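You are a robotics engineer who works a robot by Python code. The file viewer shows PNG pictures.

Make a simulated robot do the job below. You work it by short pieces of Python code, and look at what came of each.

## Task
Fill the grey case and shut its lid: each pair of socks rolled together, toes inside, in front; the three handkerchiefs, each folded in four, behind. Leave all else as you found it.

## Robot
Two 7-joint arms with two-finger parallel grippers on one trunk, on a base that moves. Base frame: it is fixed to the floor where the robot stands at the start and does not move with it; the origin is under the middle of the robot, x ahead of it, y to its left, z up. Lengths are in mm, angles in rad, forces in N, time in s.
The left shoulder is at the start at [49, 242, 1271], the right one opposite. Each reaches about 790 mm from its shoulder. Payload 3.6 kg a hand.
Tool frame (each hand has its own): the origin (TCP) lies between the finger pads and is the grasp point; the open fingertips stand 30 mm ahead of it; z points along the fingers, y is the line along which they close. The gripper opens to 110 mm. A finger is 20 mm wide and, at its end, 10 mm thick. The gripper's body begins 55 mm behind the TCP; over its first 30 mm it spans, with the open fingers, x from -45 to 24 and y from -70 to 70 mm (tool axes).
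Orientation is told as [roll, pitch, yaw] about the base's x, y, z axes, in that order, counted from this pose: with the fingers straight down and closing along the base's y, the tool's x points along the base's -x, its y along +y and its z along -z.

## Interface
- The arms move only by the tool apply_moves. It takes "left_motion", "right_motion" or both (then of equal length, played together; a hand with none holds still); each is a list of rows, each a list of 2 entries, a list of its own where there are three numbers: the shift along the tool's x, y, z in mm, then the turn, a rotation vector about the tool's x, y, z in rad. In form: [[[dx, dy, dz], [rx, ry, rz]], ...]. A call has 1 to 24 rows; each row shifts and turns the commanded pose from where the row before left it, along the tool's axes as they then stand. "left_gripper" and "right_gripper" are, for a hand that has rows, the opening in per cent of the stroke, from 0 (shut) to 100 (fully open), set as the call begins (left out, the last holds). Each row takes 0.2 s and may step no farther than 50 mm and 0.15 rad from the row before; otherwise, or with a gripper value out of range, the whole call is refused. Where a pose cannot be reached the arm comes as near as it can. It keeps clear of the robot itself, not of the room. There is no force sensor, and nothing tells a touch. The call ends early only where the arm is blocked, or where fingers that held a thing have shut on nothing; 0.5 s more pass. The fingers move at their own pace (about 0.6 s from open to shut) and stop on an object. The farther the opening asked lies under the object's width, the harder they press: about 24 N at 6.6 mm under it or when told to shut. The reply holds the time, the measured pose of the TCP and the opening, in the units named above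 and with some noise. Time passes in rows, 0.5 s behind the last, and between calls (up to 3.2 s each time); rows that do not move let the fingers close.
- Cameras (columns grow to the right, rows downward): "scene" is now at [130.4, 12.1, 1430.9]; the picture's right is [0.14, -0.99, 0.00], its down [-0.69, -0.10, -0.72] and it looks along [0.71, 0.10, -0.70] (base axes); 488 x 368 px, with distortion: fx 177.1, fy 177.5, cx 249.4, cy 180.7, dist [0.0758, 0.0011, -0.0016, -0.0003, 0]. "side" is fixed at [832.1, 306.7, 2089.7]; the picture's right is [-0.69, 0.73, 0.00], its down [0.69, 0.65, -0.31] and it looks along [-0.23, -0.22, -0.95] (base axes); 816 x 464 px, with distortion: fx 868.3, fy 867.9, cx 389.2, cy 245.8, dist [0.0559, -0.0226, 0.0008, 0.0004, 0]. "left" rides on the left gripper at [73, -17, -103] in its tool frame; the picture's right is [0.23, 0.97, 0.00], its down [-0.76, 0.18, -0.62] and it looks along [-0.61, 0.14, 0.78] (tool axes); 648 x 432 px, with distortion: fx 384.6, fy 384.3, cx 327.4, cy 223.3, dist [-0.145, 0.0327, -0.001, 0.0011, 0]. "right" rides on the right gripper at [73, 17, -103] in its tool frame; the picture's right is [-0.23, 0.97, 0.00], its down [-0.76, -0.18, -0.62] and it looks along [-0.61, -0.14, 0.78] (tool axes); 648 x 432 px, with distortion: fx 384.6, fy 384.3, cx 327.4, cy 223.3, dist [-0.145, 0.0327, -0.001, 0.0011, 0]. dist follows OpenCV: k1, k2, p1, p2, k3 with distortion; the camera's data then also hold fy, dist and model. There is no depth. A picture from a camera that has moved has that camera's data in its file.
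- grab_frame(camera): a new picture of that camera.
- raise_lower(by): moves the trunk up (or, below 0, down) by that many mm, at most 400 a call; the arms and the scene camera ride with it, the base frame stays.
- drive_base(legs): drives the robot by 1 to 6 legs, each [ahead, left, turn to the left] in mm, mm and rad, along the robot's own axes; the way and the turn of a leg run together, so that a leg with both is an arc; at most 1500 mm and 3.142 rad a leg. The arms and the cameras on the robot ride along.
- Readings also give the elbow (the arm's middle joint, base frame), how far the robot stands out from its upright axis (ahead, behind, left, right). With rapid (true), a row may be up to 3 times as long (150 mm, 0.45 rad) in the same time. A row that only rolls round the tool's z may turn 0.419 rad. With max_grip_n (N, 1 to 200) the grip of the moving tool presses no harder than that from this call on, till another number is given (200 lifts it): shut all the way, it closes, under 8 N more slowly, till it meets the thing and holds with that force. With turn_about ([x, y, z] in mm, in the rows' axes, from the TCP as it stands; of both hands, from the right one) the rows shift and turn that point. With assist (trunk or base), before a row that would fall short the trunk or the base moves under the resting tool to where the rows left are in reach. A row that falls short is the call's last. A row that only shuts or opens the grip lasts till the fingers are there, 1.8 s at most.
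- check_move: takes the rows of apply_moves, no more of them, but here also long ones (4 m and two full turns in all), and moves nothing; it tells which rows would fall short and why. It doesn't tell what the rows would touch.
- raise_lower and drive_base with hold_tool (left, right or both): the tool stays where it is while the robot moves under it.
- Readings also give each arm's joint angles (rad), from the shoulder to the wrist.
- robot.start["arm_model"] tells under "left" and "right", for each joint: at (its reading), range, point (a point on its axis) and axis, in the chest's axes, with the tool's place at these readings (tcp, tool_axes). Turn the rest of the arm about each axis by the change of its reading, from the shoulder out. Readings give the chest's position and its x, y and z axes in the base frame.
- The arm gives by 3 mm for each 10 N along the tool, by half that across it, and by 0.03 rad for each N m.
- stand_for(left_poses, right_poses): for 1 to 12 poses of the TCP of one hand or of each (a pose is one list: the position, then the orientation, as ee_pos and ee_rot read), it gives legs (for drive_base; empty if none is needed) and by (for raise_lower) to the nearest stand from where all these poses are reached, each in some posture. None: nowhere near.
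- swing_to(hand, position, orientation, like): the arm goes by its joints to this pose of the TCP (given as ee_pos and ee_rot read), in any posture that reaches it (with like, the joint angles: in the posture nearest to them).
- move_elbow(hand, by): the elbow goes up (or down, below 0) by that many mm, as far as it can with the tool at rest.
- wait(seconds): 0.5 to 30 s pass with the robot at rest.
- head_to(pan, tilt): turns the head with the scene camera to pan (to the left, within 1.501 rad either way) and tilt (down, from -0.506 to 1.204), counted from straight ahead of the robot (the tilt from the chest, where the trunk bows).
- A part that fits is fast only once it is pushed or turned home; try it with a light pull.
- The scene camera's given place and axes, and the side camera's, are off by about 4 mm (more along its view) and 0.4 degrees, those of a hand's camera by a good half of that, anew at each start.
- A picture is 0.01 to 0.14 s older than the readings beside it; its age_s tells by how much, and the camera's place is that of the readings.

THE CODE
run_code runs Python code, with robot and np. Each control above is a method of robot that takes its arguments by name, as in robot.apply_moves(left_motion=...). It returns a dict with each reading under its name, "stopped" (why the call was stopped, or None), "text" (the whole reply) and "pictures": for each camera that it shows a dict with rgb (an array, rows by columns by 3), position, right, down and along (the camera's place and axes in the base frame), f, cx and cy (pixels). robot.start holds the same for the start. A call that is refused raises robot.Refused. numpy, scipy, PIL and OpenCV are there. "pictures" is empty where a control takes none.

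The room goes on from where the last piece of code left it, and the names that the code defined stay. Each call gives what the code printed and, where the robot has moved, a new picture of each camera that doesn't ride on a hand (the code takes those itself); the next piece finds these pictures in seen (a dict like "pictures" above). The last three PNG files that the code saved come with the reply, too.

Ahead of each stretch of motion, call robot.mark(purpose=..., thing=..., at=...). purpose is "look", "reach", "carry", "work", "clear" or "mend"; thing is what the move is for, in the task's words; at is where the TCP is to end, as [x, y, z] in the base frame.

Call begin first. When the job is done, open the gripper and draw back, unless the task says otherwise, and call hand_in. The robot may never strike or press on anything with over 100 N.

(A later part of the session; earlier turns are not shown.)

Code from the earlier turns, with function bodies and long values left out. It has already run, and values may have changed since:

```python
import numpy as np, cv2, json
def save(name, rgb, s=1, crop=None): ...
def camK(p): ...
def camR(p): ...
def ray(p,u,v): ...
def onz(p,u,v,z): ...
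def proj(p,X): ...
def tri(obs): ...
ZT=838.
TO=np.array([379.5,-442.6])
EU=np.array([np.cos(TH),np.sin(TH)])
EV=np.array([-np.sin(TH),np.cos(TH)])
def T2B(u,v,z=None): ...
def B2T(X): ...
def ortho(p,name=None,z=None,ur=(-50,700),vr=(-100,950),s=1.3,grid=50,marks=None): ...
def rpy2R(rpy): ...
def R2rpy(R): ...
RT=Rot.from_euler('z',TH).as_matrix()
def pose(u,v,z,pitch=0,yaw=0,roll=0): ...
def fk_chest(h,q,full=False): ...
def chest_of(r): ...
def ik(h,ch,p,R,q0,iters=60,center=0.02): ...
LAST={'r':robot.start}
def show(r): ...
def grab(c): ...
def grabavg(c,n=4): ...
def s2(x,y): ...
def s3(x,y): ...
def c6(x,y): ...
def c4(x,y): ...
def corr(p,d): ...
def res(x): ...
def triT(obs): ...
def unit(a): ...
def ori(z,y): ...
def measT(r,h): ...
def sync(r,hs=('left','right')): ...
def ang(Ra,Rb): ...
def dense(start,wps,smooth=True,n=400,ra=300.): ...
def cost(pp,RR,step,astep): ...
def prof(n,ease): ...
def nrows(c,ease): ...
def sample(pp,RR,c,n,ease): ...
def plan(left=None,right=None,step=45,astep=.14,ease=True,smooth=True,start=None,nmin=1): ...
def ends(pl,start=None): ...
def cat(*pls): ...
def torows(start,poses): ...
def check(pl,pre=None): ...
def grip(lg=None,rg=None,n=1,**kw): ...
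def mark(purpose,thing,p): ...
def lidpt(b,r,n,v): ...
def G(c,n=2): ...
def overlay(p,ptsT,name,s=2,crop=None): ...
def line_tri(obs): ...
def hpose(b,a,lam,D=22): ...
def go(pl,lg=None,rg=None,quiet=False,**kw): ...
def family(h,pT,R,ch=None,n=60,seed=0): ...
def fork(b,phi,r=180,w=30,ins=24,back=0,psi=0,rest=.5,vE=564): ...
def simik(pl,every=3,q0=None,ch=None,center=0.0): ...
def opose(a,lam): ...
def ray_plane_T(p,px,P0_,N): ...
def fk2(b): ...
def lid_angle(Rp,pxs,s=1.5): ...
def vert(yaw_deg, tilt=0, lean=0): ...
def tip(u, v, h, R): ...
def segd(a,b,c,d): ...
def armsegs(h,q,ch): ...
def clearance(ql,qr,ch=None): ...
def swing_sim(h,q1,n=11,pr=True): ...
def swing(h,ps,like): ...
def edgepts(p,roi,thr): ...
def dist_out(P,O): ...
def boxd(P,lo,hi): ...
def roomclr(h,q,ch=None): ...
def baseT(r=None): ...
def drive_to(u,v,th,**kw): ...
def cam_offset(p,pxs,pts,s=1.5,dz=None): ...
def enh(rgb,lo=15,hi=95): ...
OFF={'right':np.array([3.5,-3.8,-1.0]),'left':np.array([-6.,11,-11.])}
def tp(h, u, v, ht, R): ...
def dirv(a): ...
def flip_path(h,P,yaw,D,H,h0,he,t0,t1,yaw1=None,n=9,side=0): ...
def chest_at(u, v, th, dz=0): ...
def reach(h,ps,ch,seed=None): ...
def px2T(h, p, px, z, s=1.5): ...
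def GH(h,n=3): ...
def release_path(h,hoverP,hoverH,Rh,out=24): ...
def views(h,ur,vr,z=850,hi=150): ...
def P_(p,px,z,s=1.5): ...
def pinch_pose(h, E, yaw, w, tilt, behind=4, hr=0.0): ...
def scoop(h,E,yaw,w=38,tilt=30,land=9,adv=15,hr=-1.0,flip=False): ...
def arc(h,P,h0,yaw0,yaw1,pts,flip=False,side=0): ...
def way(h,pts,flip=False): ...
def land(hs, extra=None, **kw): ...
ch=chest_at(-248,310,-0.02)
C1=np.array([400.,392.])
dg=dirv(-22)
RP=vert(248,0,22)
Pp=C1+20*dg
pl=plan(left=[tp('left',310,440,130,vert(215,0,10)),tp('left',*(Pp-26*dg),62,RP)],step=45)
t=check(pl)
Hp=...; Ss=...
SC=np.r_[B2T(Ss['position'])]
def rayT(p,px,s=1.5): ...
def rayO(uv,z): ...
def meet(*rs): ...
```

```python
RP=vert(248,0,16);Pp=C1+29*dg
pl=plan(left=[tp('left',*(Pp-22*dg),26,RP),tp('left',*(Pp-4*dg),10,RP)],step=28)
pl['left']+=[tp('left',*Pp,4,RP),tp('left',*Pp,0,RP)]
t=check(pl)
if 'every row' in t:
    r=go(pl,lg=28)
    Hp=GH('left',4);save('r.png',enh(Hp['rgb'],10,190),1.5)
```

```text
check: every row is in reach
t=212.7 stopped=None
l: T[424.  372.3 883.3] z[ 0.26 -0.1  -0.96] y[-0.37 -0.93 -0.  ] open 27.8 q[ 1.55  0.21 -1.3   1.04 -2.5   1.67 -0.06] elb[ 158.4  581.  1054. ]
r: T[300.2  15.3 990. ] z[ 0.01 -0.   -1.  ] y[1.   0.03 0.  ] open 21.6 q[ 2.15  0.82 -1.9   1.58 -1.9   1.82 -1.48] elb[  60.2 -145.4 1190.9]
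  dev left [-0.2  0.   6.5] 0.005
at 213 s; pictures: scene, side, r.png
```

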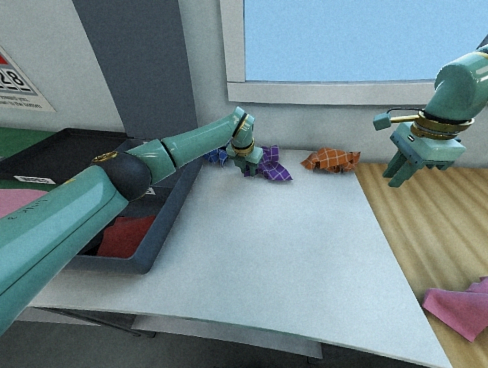

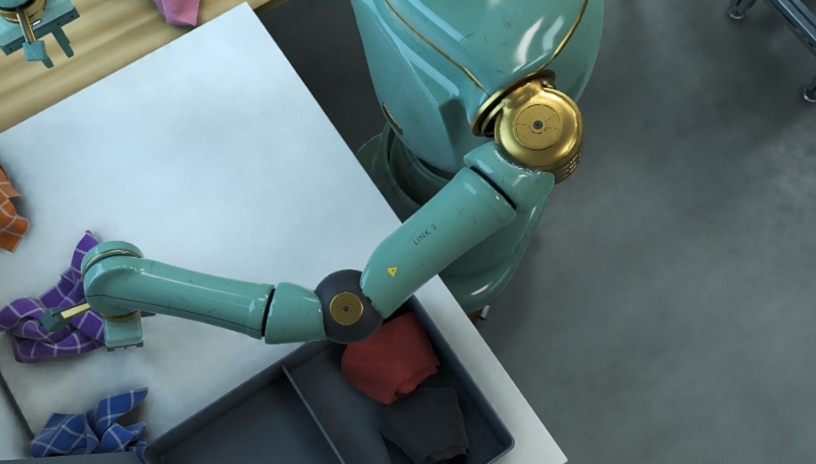

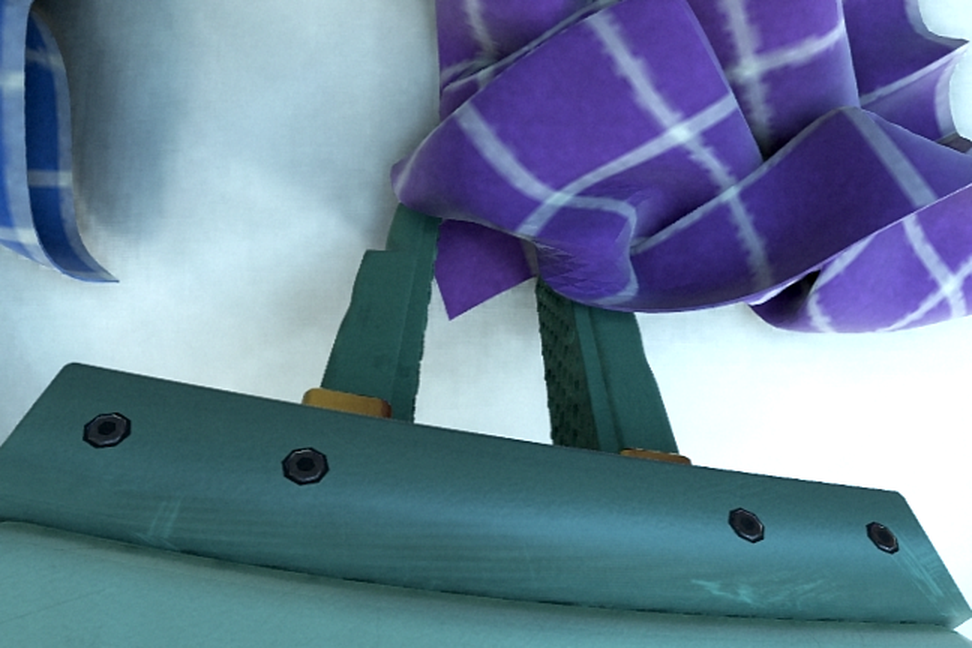

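```python
r=go({'left':[tp('left',*Pp,3.2,RP)]*3},lg=0)
Hp=GH('left',4);save('r.png',enh(Hp['rgb'],10,190),1.5)
```

```text
t=213.5 stopped=None
l: T[424.9 372.4 883.4] z[ 0.26 -0.1  -0.96] y[-0.37 -0.93 -0.  ] open 2.2 q[ 1.56  0.2  -1.3   1.04 -2.5   1.67 -0.06] elb[ 158.4  581.  1054. ]
r: T[300.7  15.4 989.8] z[ 0.01 -0.   -1.  ] y[1.   0.03 0.  ] open 21.6 q[ 2.15  0.82 -1.9   1.58 -1.9   1.82 -1.48] elb[  60.2 -145.4 1190.9]
  dev left [0.7 0.1 3.4] 0.005
at 214 s; pictures: scene, side, r.png
```

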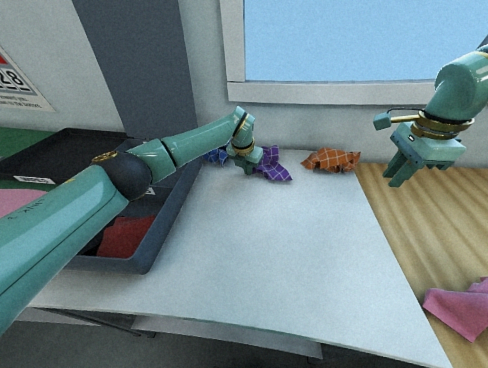

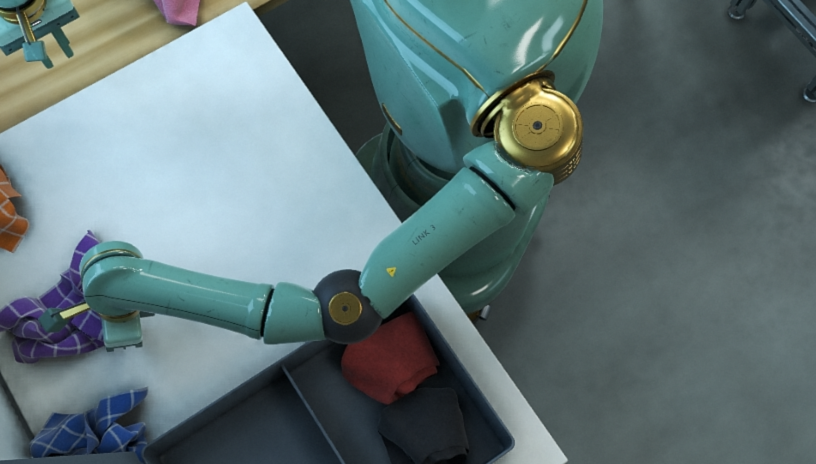

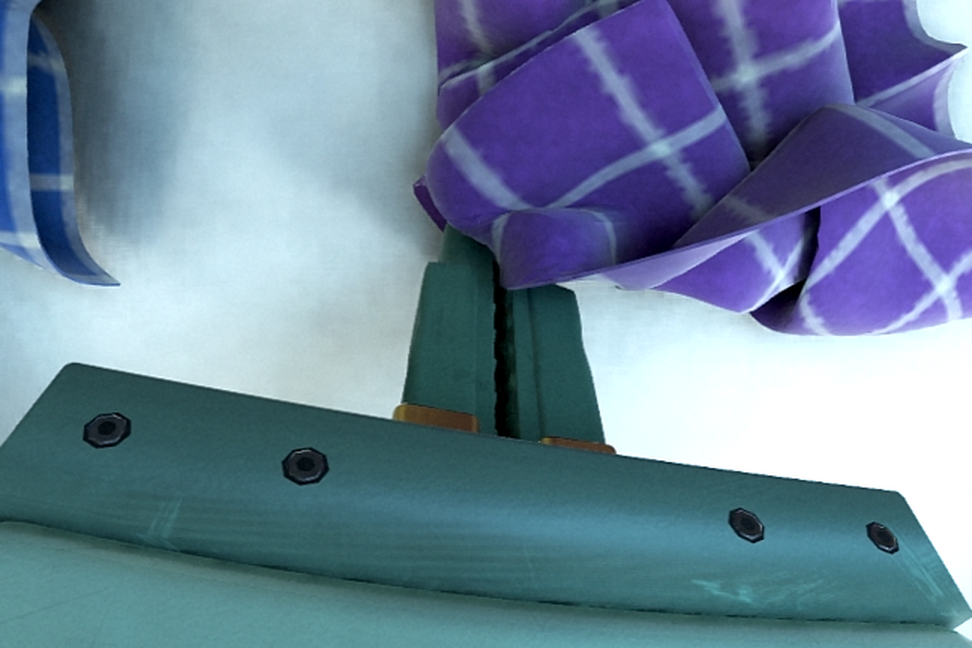

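```python
mark('work','purple handkerchief',[290,340,ZT+415])
W=[tp('left',*(Pp-35*dg),35,vert(248,0,20)),tp('left',345,385,170,vert(240,0,35)),tp('left',305,355,320,vert(230,0,52)),tp('left',290,340,405,vert(225,0,60))]
pl=plan(left=W,step=48);t=check(pl);simik(pl,4)
if 'every row' in t:
    r=go(pl)
    Hp=GH('left',3);save('r.png',enh(Hp['rgb'],10,190),1.5)
    Ss=G('side',4);save('s.png',enh(Ss['rgb'],10,190),1.6)
    Sc=G('scene',6);save('c.png',enh(Sc['rgb'],10,200),2.5)
```

```text
check: every row is in reach
l 0 [404. 382. 896.] [ 1.54  0.32 -1.3   1.26 -2.53  1.69  0.02] err 0.0 0.0 elb [ 152.  616. 1052.]
l 4 [ 327.  380. 1066.] [ 1.69  0.56 -1.13  1.87 -2.52  1.77  0.15] err 0.0 0.0 elb [ 133.  690. 1103.]
l 8 [ 280.  350. 1245.] [ 1.87  0.52 -0.87  1.9  -2.38  1.72  0.08] err 0.0 0.0 elb [ 134.  681. 1161.]
l 9 [ 277.  346. 1268.] [ 1.9   0.5  -0.84  1.87 -2.36  1.71  0.06] err 0.0 0.0 elb [ 134.  677. 1170.]
t=216.9 stopped=None
l: T[ 276.9  346.3 1267.1] z[ 0.61 -0.61 -0.5 ] y[-0.71 -0.71  0.  ] open 2.2 q[ 1.9   0.5  -0.84  1.87 -2.37  1.72  0.07] elb[ 136.   675.6 1168. ]
r: T[301.3  15.6 989.6] z[ 0.01 -0.   -1.  ] y[1.   0.03 0.  ] open 21.6 q[ 2.15  0.82 -1.9   1.58 -1.9   1.82 -1.48] elb[  60.2 -145.4 1190.9]
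at 223 s; pictures: scene, side, r.png, s.png, c.png
```

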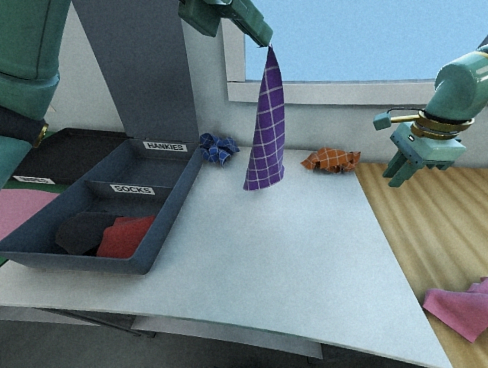

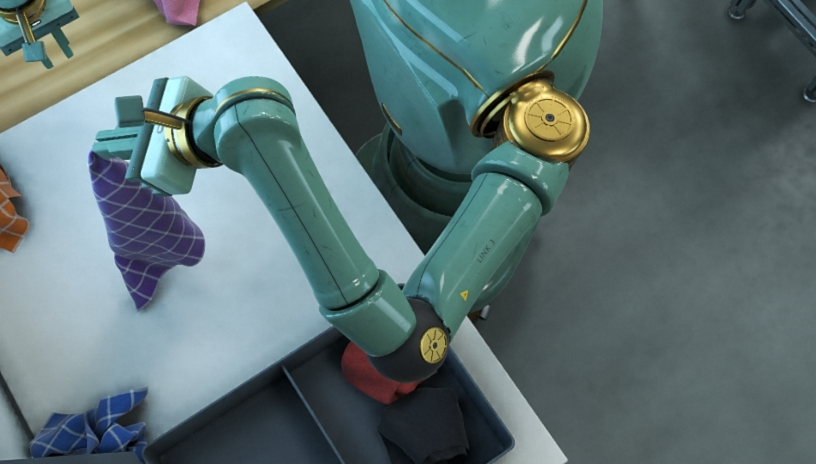

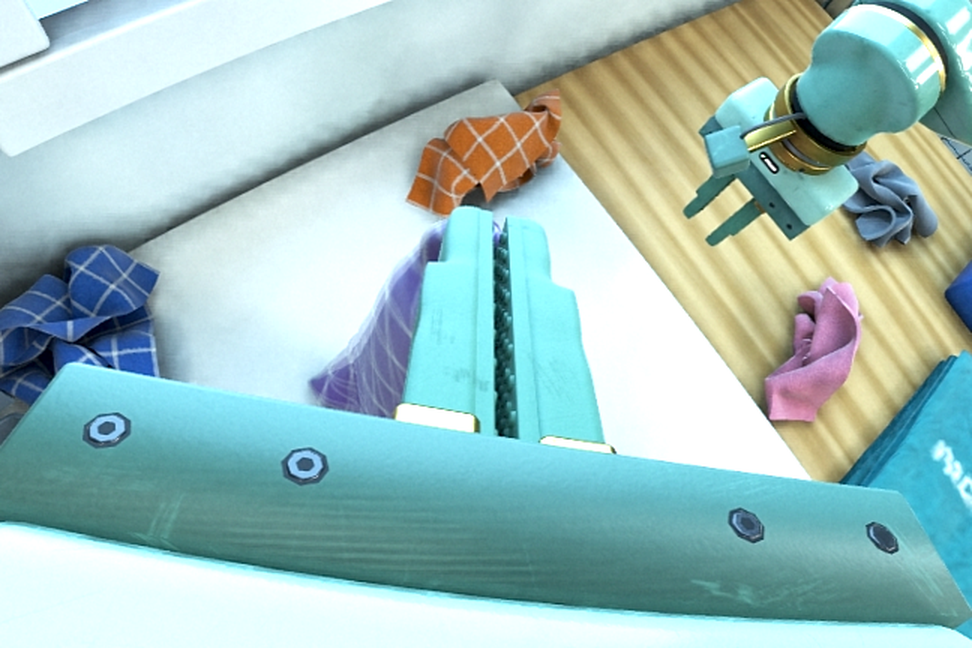

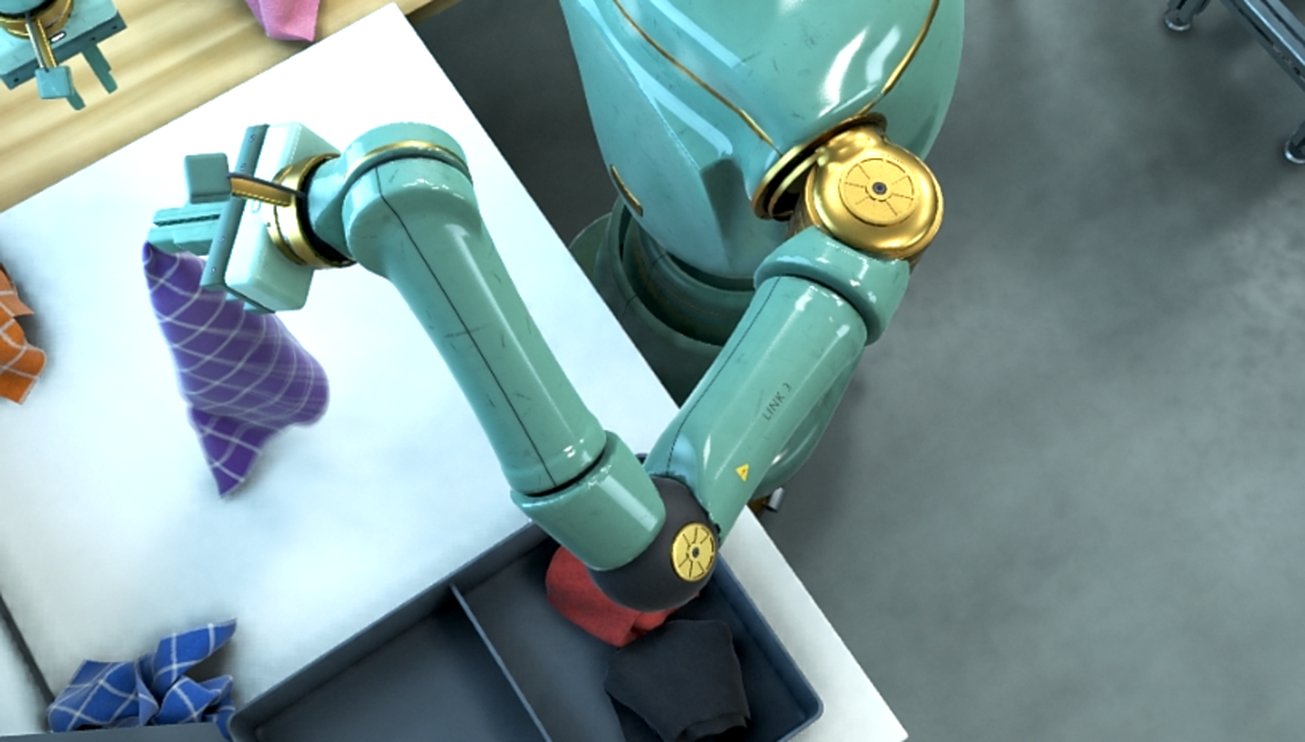

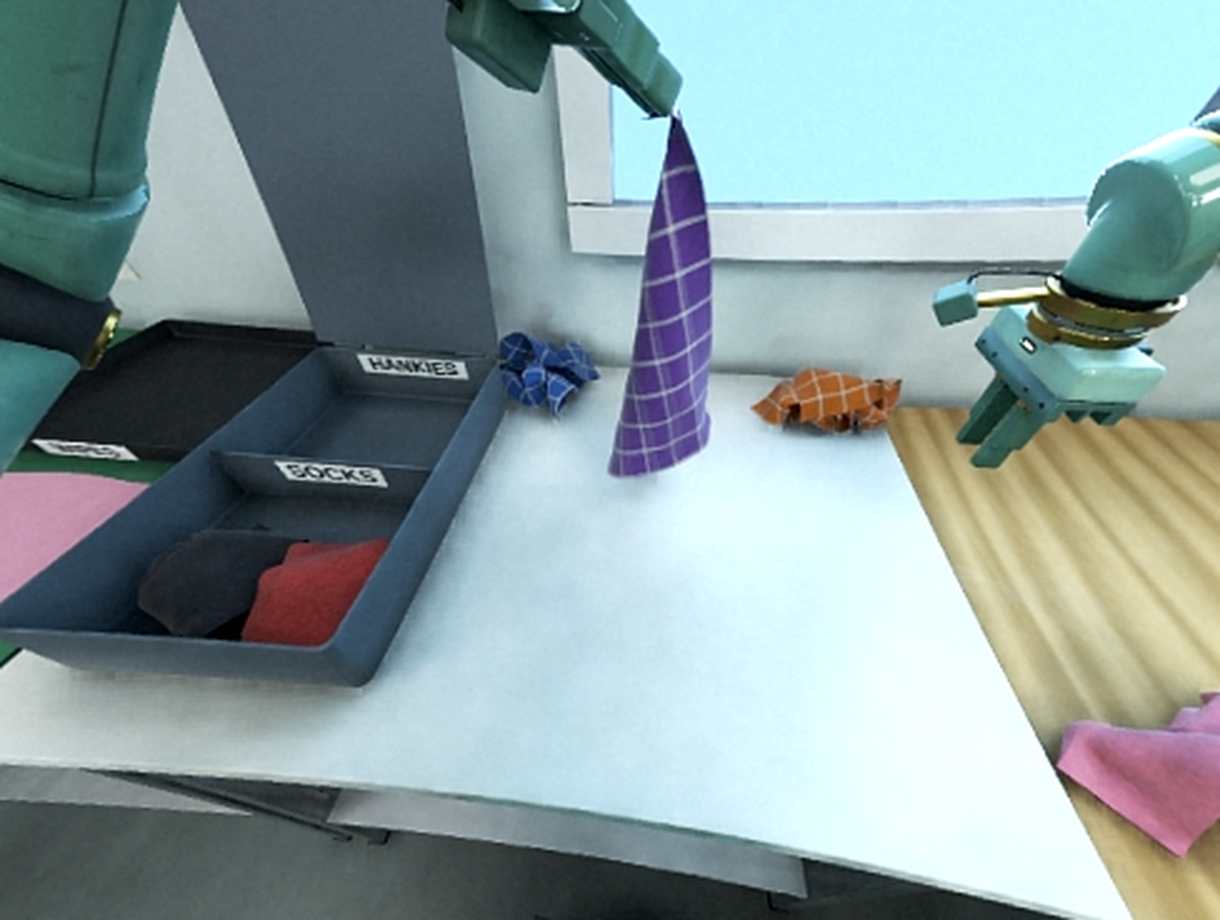

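```python
Ss=G('side',3);save('s.png',enh(Ss['rgb'],10,150),5,(60,130,240,330))
Sc=G('scene',4);save('c.png',enh(Sc['rgb'],10,200),7,(220,30,320,210))
Hr=GH('right',2);save('r.png',enh(Hr['rgb'],10,200),1.5)
```

```text
at 223 s; pictures: s.png, c.png, r.png
```

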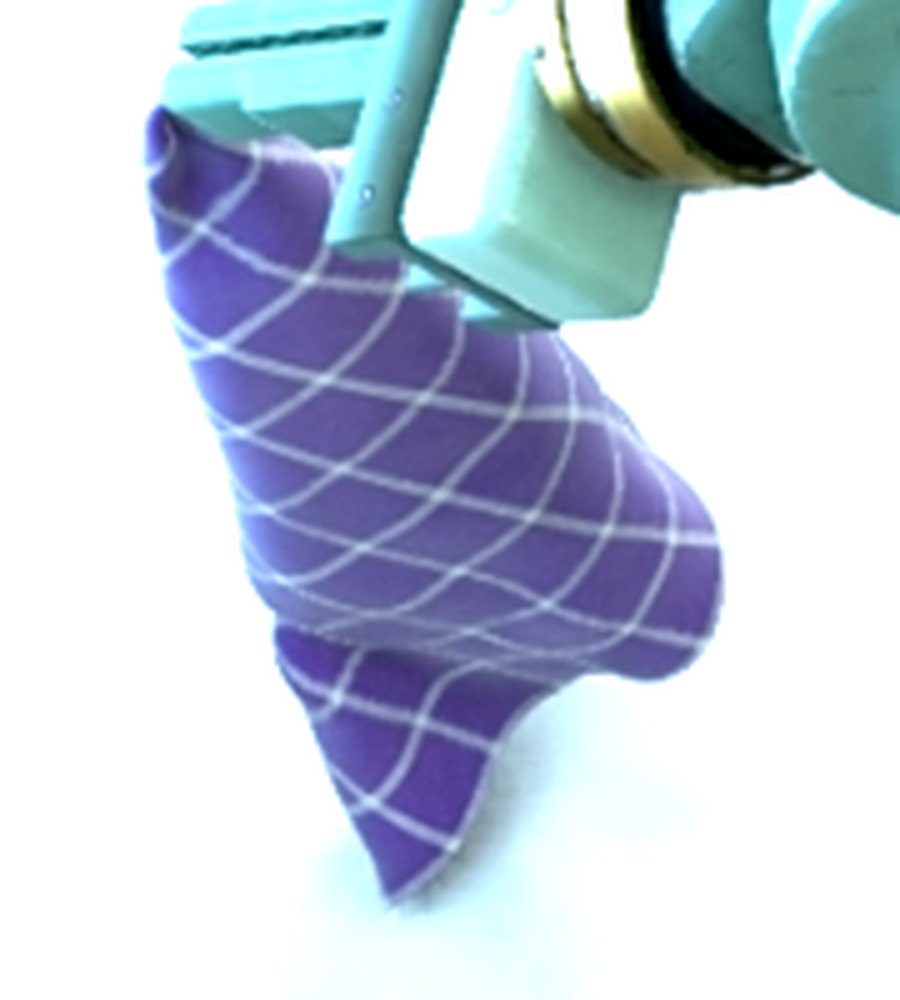

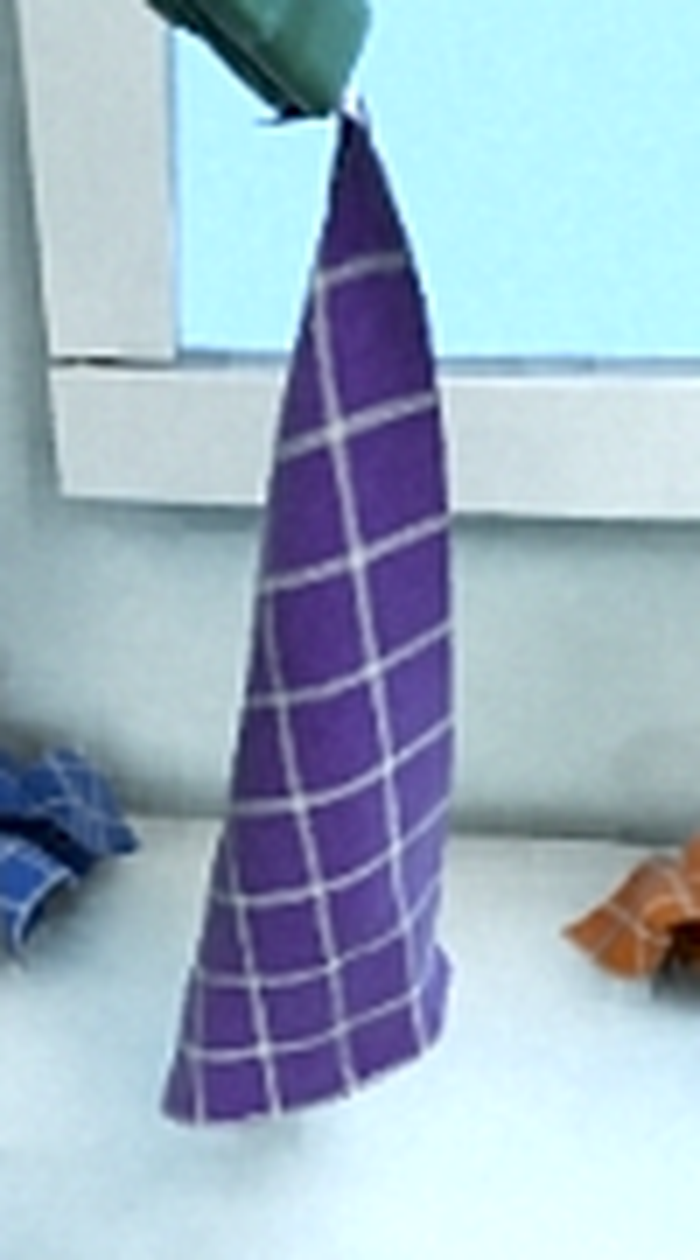

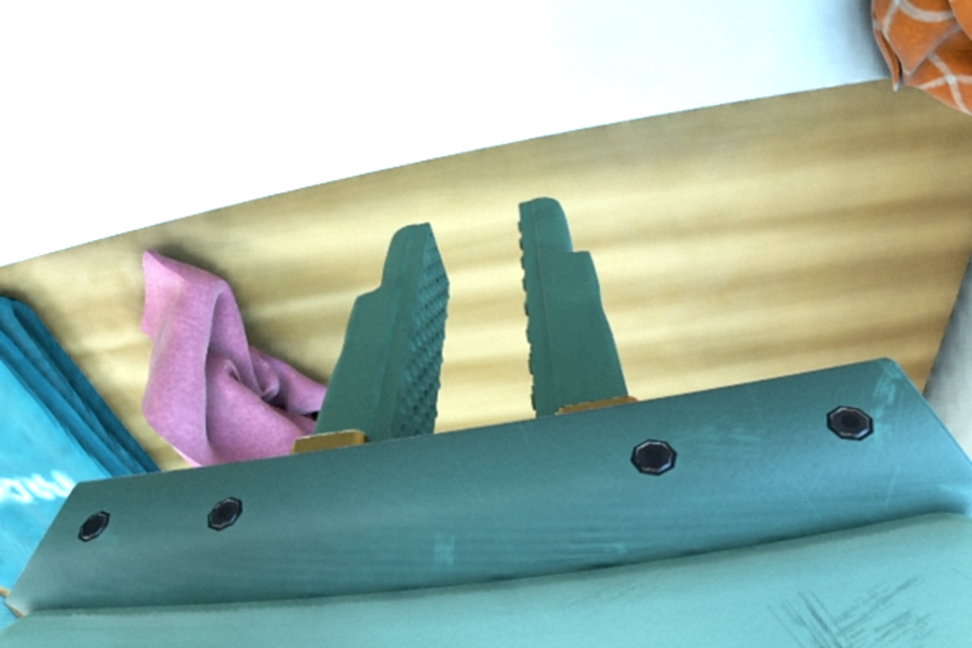

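```python
mark('reach','purple handkerchief',[285,290,ZT+140])
Rr=vert(-25,0,82)
pl=plan(right=[tp('right',275,110,135,vert(-12,0,42)),tp('right',235,195,145,Rr)],step=45);t=check(pl);simik(pl,4)
if 'every row' in t:
    r=go(pl,rg=45)
    Hr=GH('right',2);save('r.png',enh(Hr['rgb'],10,200),1.5)
    Ss=G('side',3);save('s.png',enh(Ss['rgb'],10,150),5,(60,130,240,330))
    Sc=G('scene',4);save('c.png',enh(Sc['rgb'],10,200),7,(220,30,320,210))
```

```text
check: every row is in reach
r 0 [298.  24. 991.] [ 2.12  0.85 -1.86  1.6  -1.86  1.78 -1.44] err 0.0 0.0 elb [  56. -152. 1184.]
r 4 [275.  79. 996.] [ 1.87  1.05 -1.57  1.78 -1.52  1.39 -1.16] err 0.0 0.0 elb [  19. -191. 1134.]
r 8 [243. 136. 994.] [ 1.53  1.21 -1.4   2.07 -1.17  0.68 -0.98] err 0.0 0.0 elb [ -30. -217. 1087.]
r 11 [219. 172. 988.] [ 1.11  1.21 -1.18  2.22 -0.81  0.23 -1.23] err 0.0 0.0 elb [ -50. -216. 1041.]
t=225.9 stopped=None
l: T[ 276.7  346.4 1267. ] z[ 0.61 -0.61 -0.5 ] y[-0.7  -0.71  0.  ] open 2.2 q[ 1.9   0.5  -0.84  1.87 -2.37  1.72  0.07] elb[ 136.   675.6 1168. ]
r: T[218.5 171.6 988.1] z[ 0.42  0.9  -0.14] y[ 0.91 -0.42  0.  ] open 44.6 q[ 1.1   1.21 -1.16  2.22 -0.82  0.23 -1.21] elb[ -51.2 -216.7 1040. ]
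at 226 s; pictures: scene, side, r.png, s.png, c.png
```

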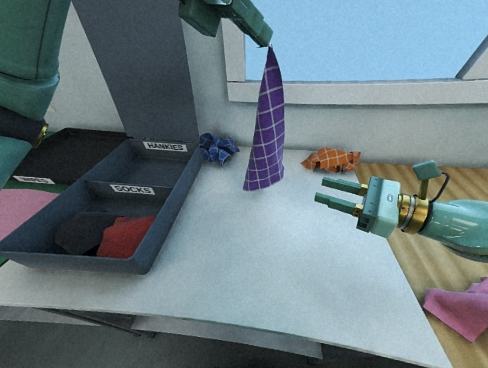

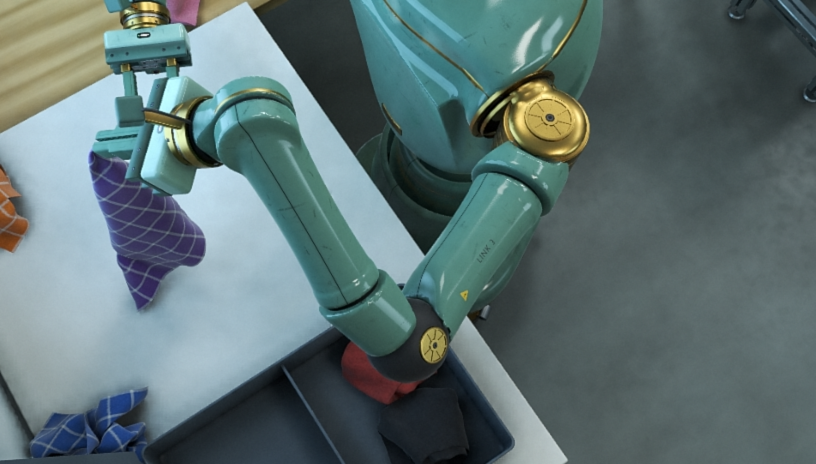

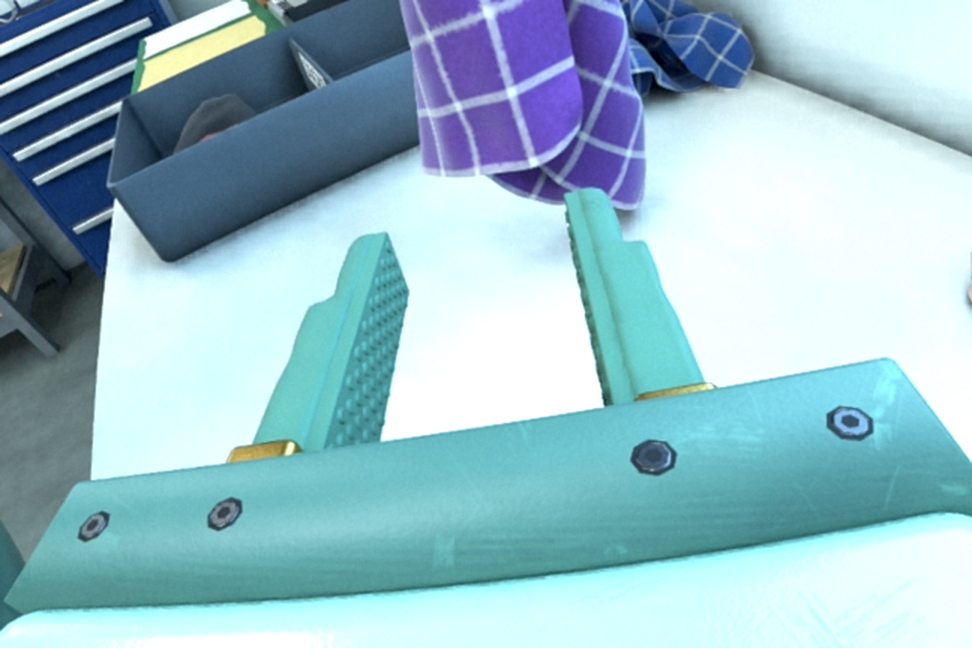

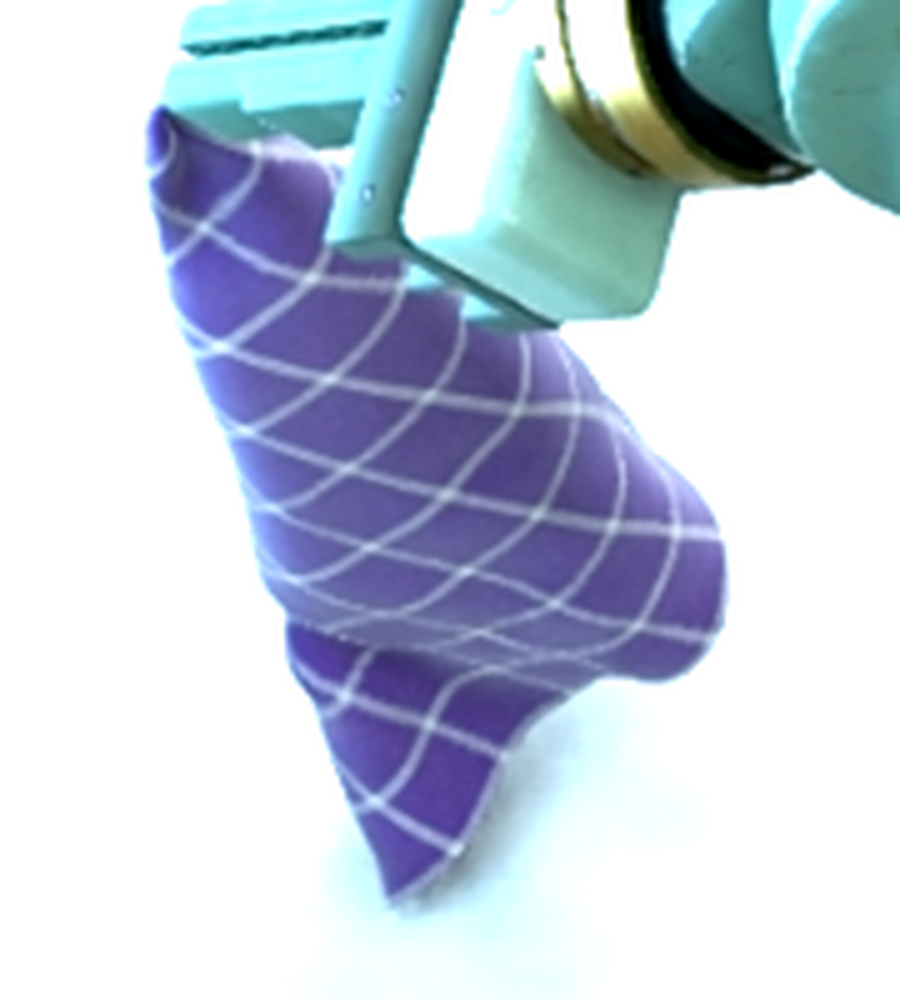

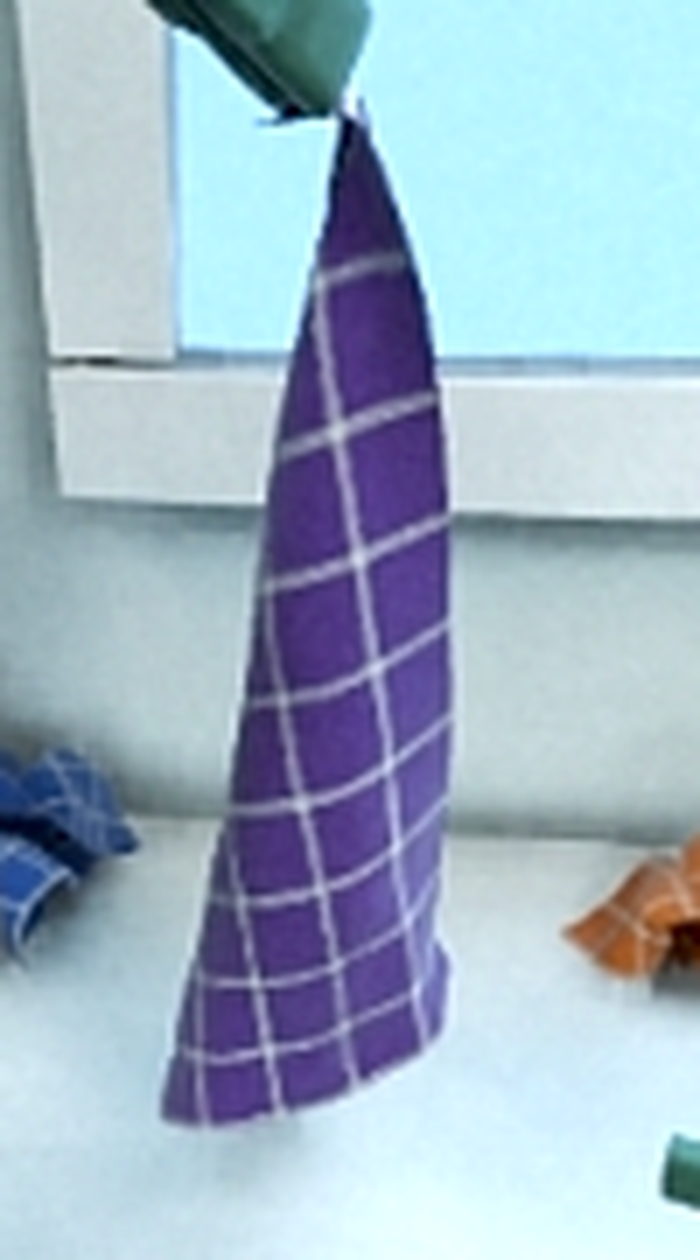

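```python
def rayC(p,px,s,crop):
    return rayT(p,((crop[0]+px[0]/s)*1.5,(crop[1]+px[1]/s)*1.5),1.5)
for nm,a,b in [('A hem',(428,1047),(533,163)),('B hem',(355,1087),(478,170)),('C hem',(280,1112),(440,172)),('A1',(414,992),(513,90)),('B1',(342,1030),(455,109)),('A2',(402,918),(490,12)),('far lobe',(452,970),(640,205))]:
    print(nm,meet(rayC(Sc,a,7,(220,30)),rayT(Hr,b)))
Hr=GH('right',4);save('r.png',enh(Hr['rgb'],20,170),5,(260,0,460,160))
print(B2T(Hr['position']))
```

```text
A hem (array([288.1, 276.7, 113.5]), [1.2, 1.2])
B hem (array([272.2, 303.3, 105.5]), [0.6, 0.6])
C hem (array([262.1, 330.8,  98.1]), [1.3, 1.3])
A1 (array([288.9, 285.2, 141.9]), [0.4, 0.4])
B1 (array([272. , 310.3, 134.1]), [1.0, 1.0])
A2 (array([290.6, 293. , 172.5]), [0.9, 0.9])
far lobe (array([337.9, 262.2,  91.7]), [16.1, 16.1])
[ 198.1   77.8 1075.5]
at 226 s; pictures: r.png
```

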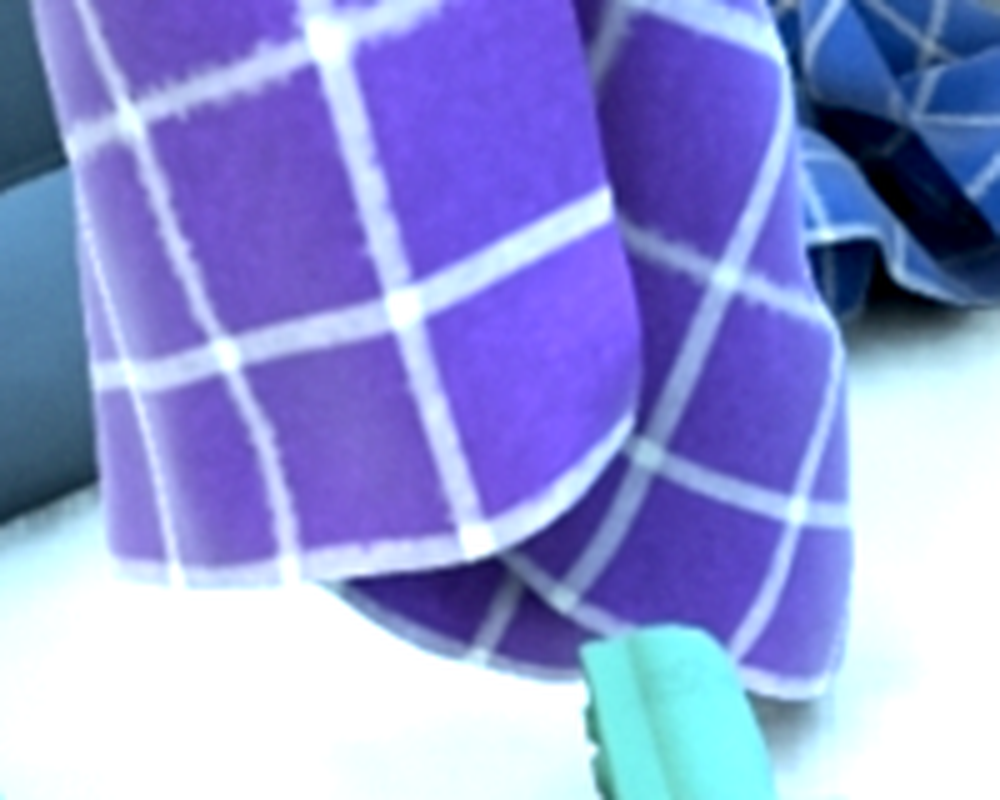

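```python
Rr=vert(8,0,80)
pl=plan(left=[tp('left',305,345,425,vert(192,0,58)),tp('left',320,355,432,vert(155,0,55))],right=[tp('right',272,225,158,Rr)],step=30,astep=.11)
t=check(pl);simik(pl,4)
if 'every row' in t:
    r=go(pl)
    Hr=GH('right',1)
```

```text
check: left hand would fall short: row 13 (row 13: the arm is stretched; short by 3.0 mm and 0.052 rad; no clear posture reaches the last pose from here; it does with the base 100.0 mm ahead and 0.0 to the left; it does with the tool turned by [-0.192, -0.227, 0.436] rad about the base axes; with assist the robot looks for a place from which the rows are in reach)
l 0 [ 280.  348. 1271.] [ 1.88  0.5  -0.81  1.83 -2.31  1.7  -0.02] err 0.0 0.0 elb [ 136.  676. 1165.]
l 4 [ 299.  356. 1286.] [ 1.88  0.46 -0.75  1.5  -1.94  1.71 -0.61] err 0.0 0.0 elb [ 141.  664. 1166.]
l 8 [ 319.  362. 1294.] [ 2.01  0.33 -0.87  0.99 -1.72  1.99 -1.32] err 0.0 0.0 elb [ 144.  626. 1204.]
l 11 [ 333.  365. 1297.] [ 2.26  0.09 -1.39  0.28 -1.56  2.5  -2.19] err 7.8 0.04 elb [ 129.  544. 1266.]
l 12 [ 335.  365. 1297.] [ 2.29  0.   -1.59  0.11 -1.51  2.7  -2.44] err 16.4 0.07 elb [ 125.  517. 1269.]
r 0 [222. 173. 989.] [ 1.09  1.19 -1.15  2.19 -0.82  0.29 -1.24] err 0.0 0.0 elb [ -46. -214. 1037.]
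r 4 [239. 182. 994.] [ 1.14  1.06 -1.09  2.   -0.82  0.64 -1.42] err 0.0 0.0 elb [ -16. -195. 1023.]
r 8 [257. 192. 998.] [ 1.23  0.93 -1.11  1.78 -0.86  0.97 -1.58] err 0.0 0.0 elb [  21. -170. 1019.]
r 12 [ 273.  200. 1002.] [ 1.32  0.8  -1.15  1.57 -0.91  1.26 -1.73] err 0.0 0.0 elb [  55. -142. 1022.]
at 226 s; pictures: scene, side
```

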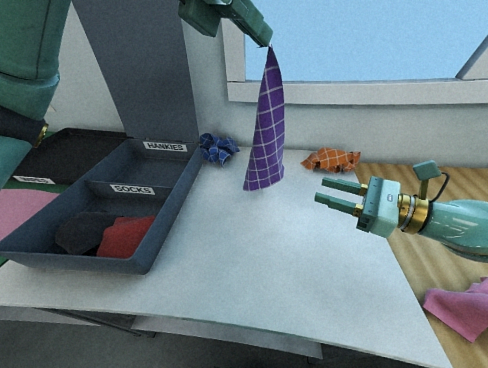

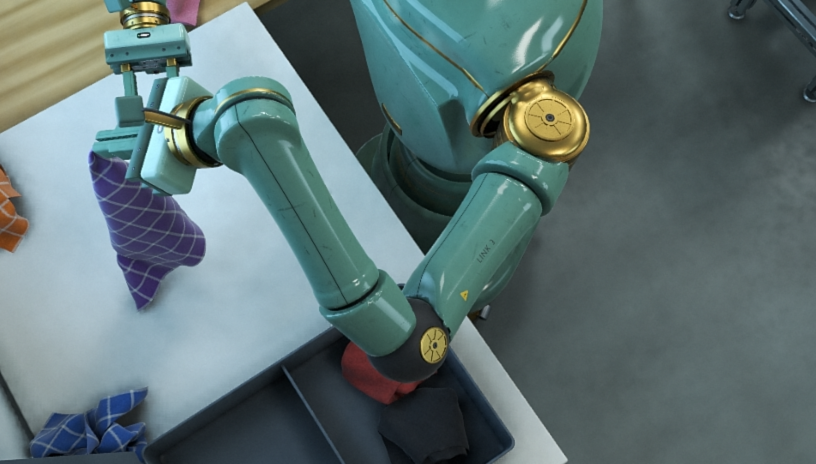

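```python
Hr=GH('right',2);save('r.png',enh(Hr['rgb'],10,200),1.5)
Ss=G('side',3);save('s.png',enh(Ss['rgb'],10,150),4,(20,100,260,360))
Sc=G('scene',4);save('c.png',enh(Sc['rgb'],10,200),7,(220,30,320,210))
```

```text
at 226 s; pictures: r.png, s.png, c.png
```

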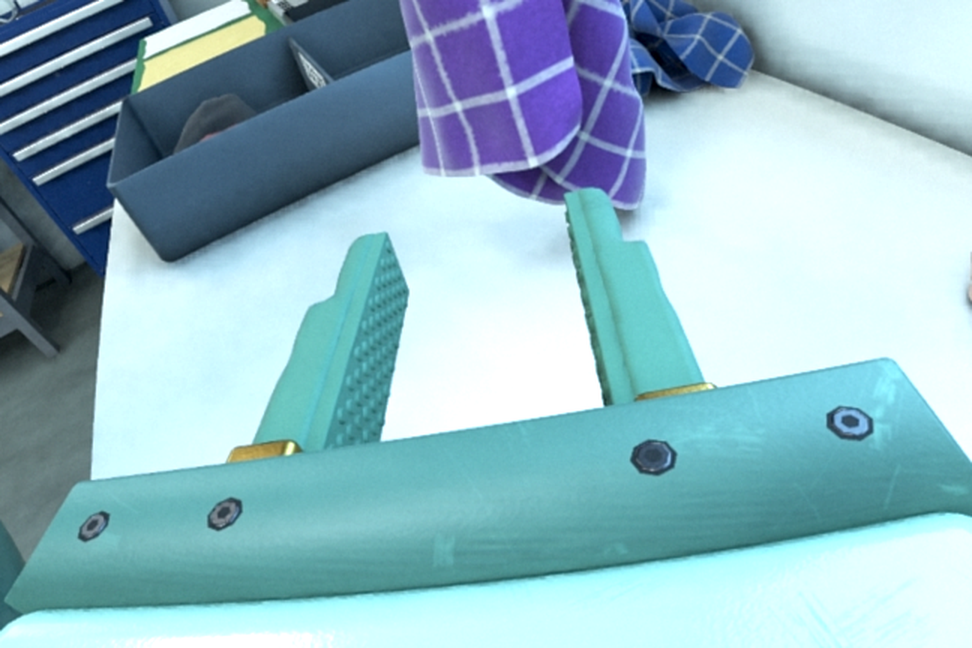

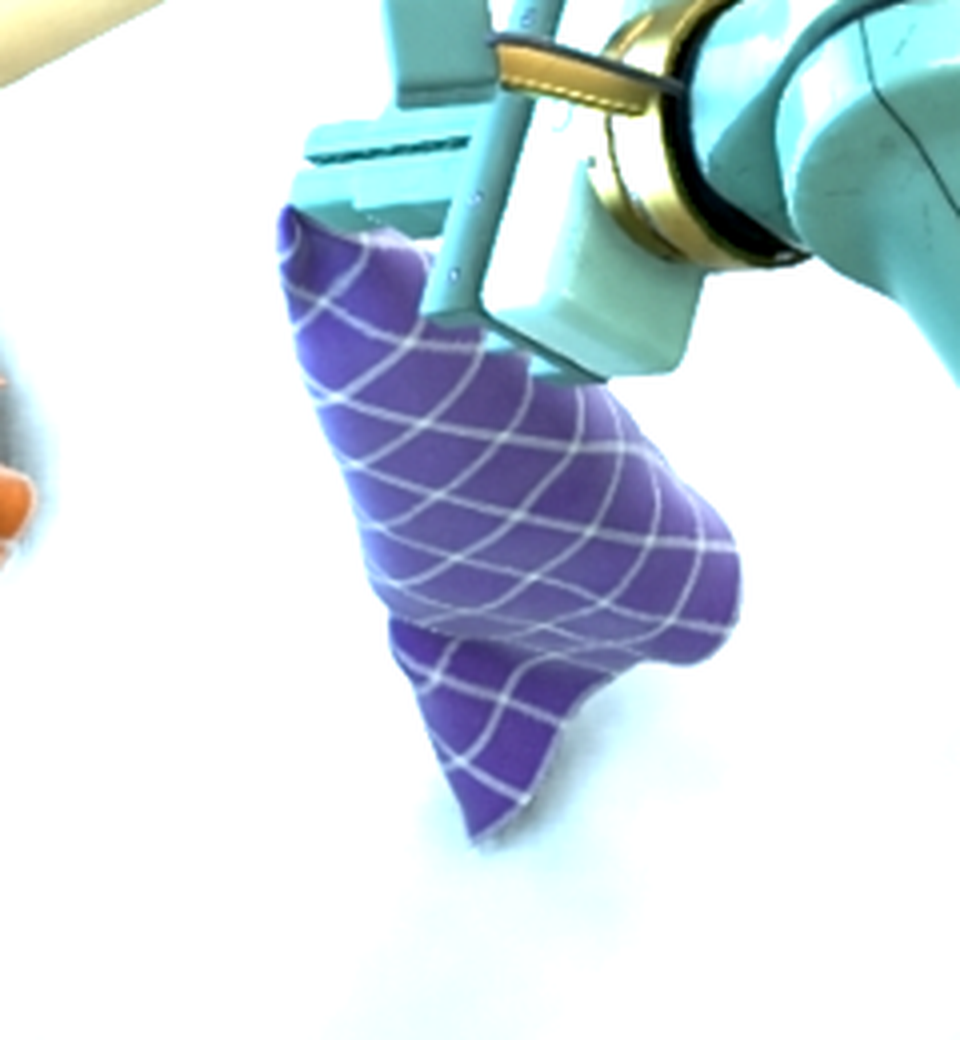

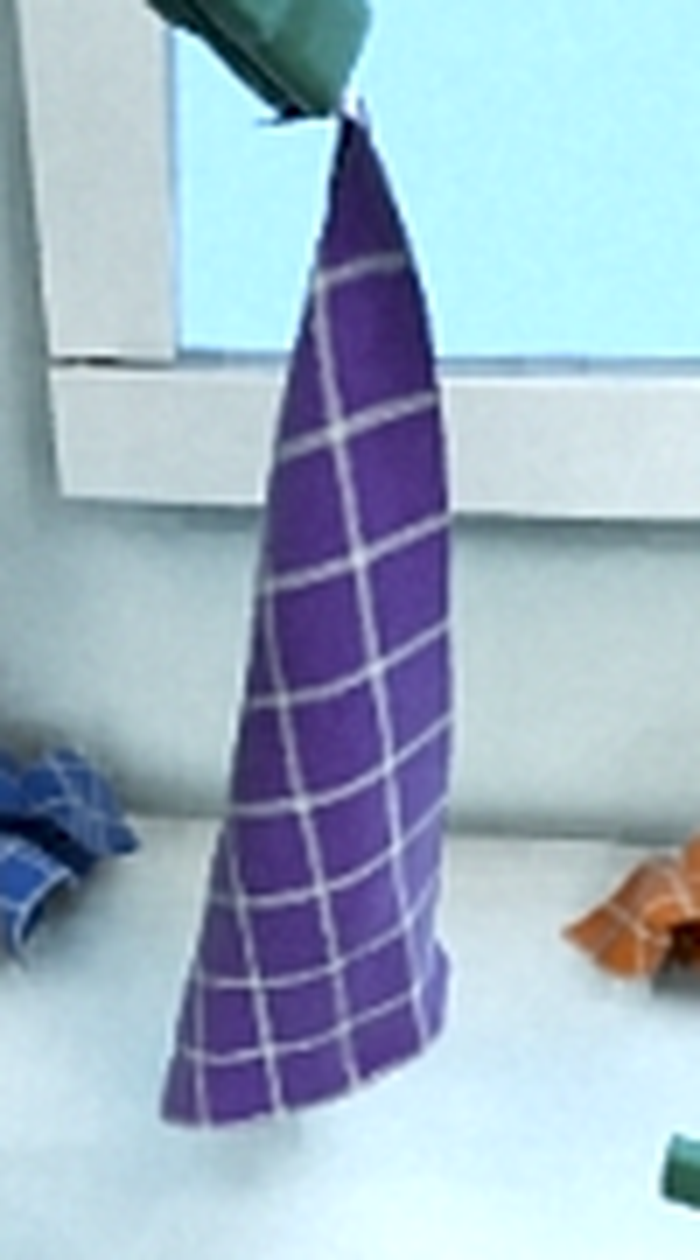

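```python
Rr=vert(10,0,80)
pl=plan(left=[tp('left',278,348,425,vert(192,0,59)),tp('left',262,358,432,vert(157,0,58))],right=[tp('right',232,225,160,Rr)],step=30,astep=.11)
t=check(pl);simik(pl,6)
if 'every row' in t:
    r=go(pl)
    Hr=GH('right',2);save('r.png',enh(Hr['rgb'],10,200),1.5)
    Ss=G('side',3);save('s.png',enh(Ss['rgb'],10,150),4,(60,100,300,360))
    Sc=G('scene',4);save('c.png',enh(Sc['rgb'],10,200),7,(220,30,320,210))
```

```text
check: every row is in reach
l 0 [ 277.  348. 1271.] [ 1.88  0.5  -0.81  1.84 -2.3   1.7  -0.02] err 0.0 0.0 elb [ 136.  677. 1165.]
l 6 [ 278.  363. 1291.] [ 1.88  0.45 -0.73  1.42 -1.77  1.81 -0.87] err 0.0 0.0 elb [ 141.  664. 1167.]
l 11 [ 277.  369. 1296.] [ 2.04  0.32 -0.92  0.93 -1.62  2.24 -1.65] err 0.0 0.0 elb [ 144.  622. 1211.]
r 0 [220. 173. 989.] [ 1.09  1.19 -1.14  2.19 -0.82  0.29 -1.25] err 0.0 0.0 elb [ -47. -214. 1037.]
r 6 [228. 188. 998.] [ 1.17  1.02 -1.09  1.94 -0.84  0.83 -1.52] err 0.0 0.0 elb [  -5. -188. 1022.]
r 11 [ 234.  200. 1004.] [ 1.28  0.88 -1.13  1.73 -0.9   1.21 -1.7 ] err 0.0 0.0 elb [  36. -160. 1022.]
t=229.1 stopped=None
l: T[ 276.6  369.3 1294.5] z[-0.33 -0.78 -0.53] y[-0.92  0.39  0.  ] open 2.0 q[ 2.03  0.33 -0.92  0.95 -1.61  2.23 -1.64] elb[ 142.6  623.9 1209.9]
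r: T[ 234.3  199.4 1004.4] z[-0.17  0.97 -0.17] y[0.99 0.17 0.  ] open 44.6 q[ 1.29  0.88 -1.14  1.73 -0.88  1.2  -1.71] elb[  35.8 -160.5 1024. ]
at 233 s; pictures: scene, side, r.png, s.png, c.png
```

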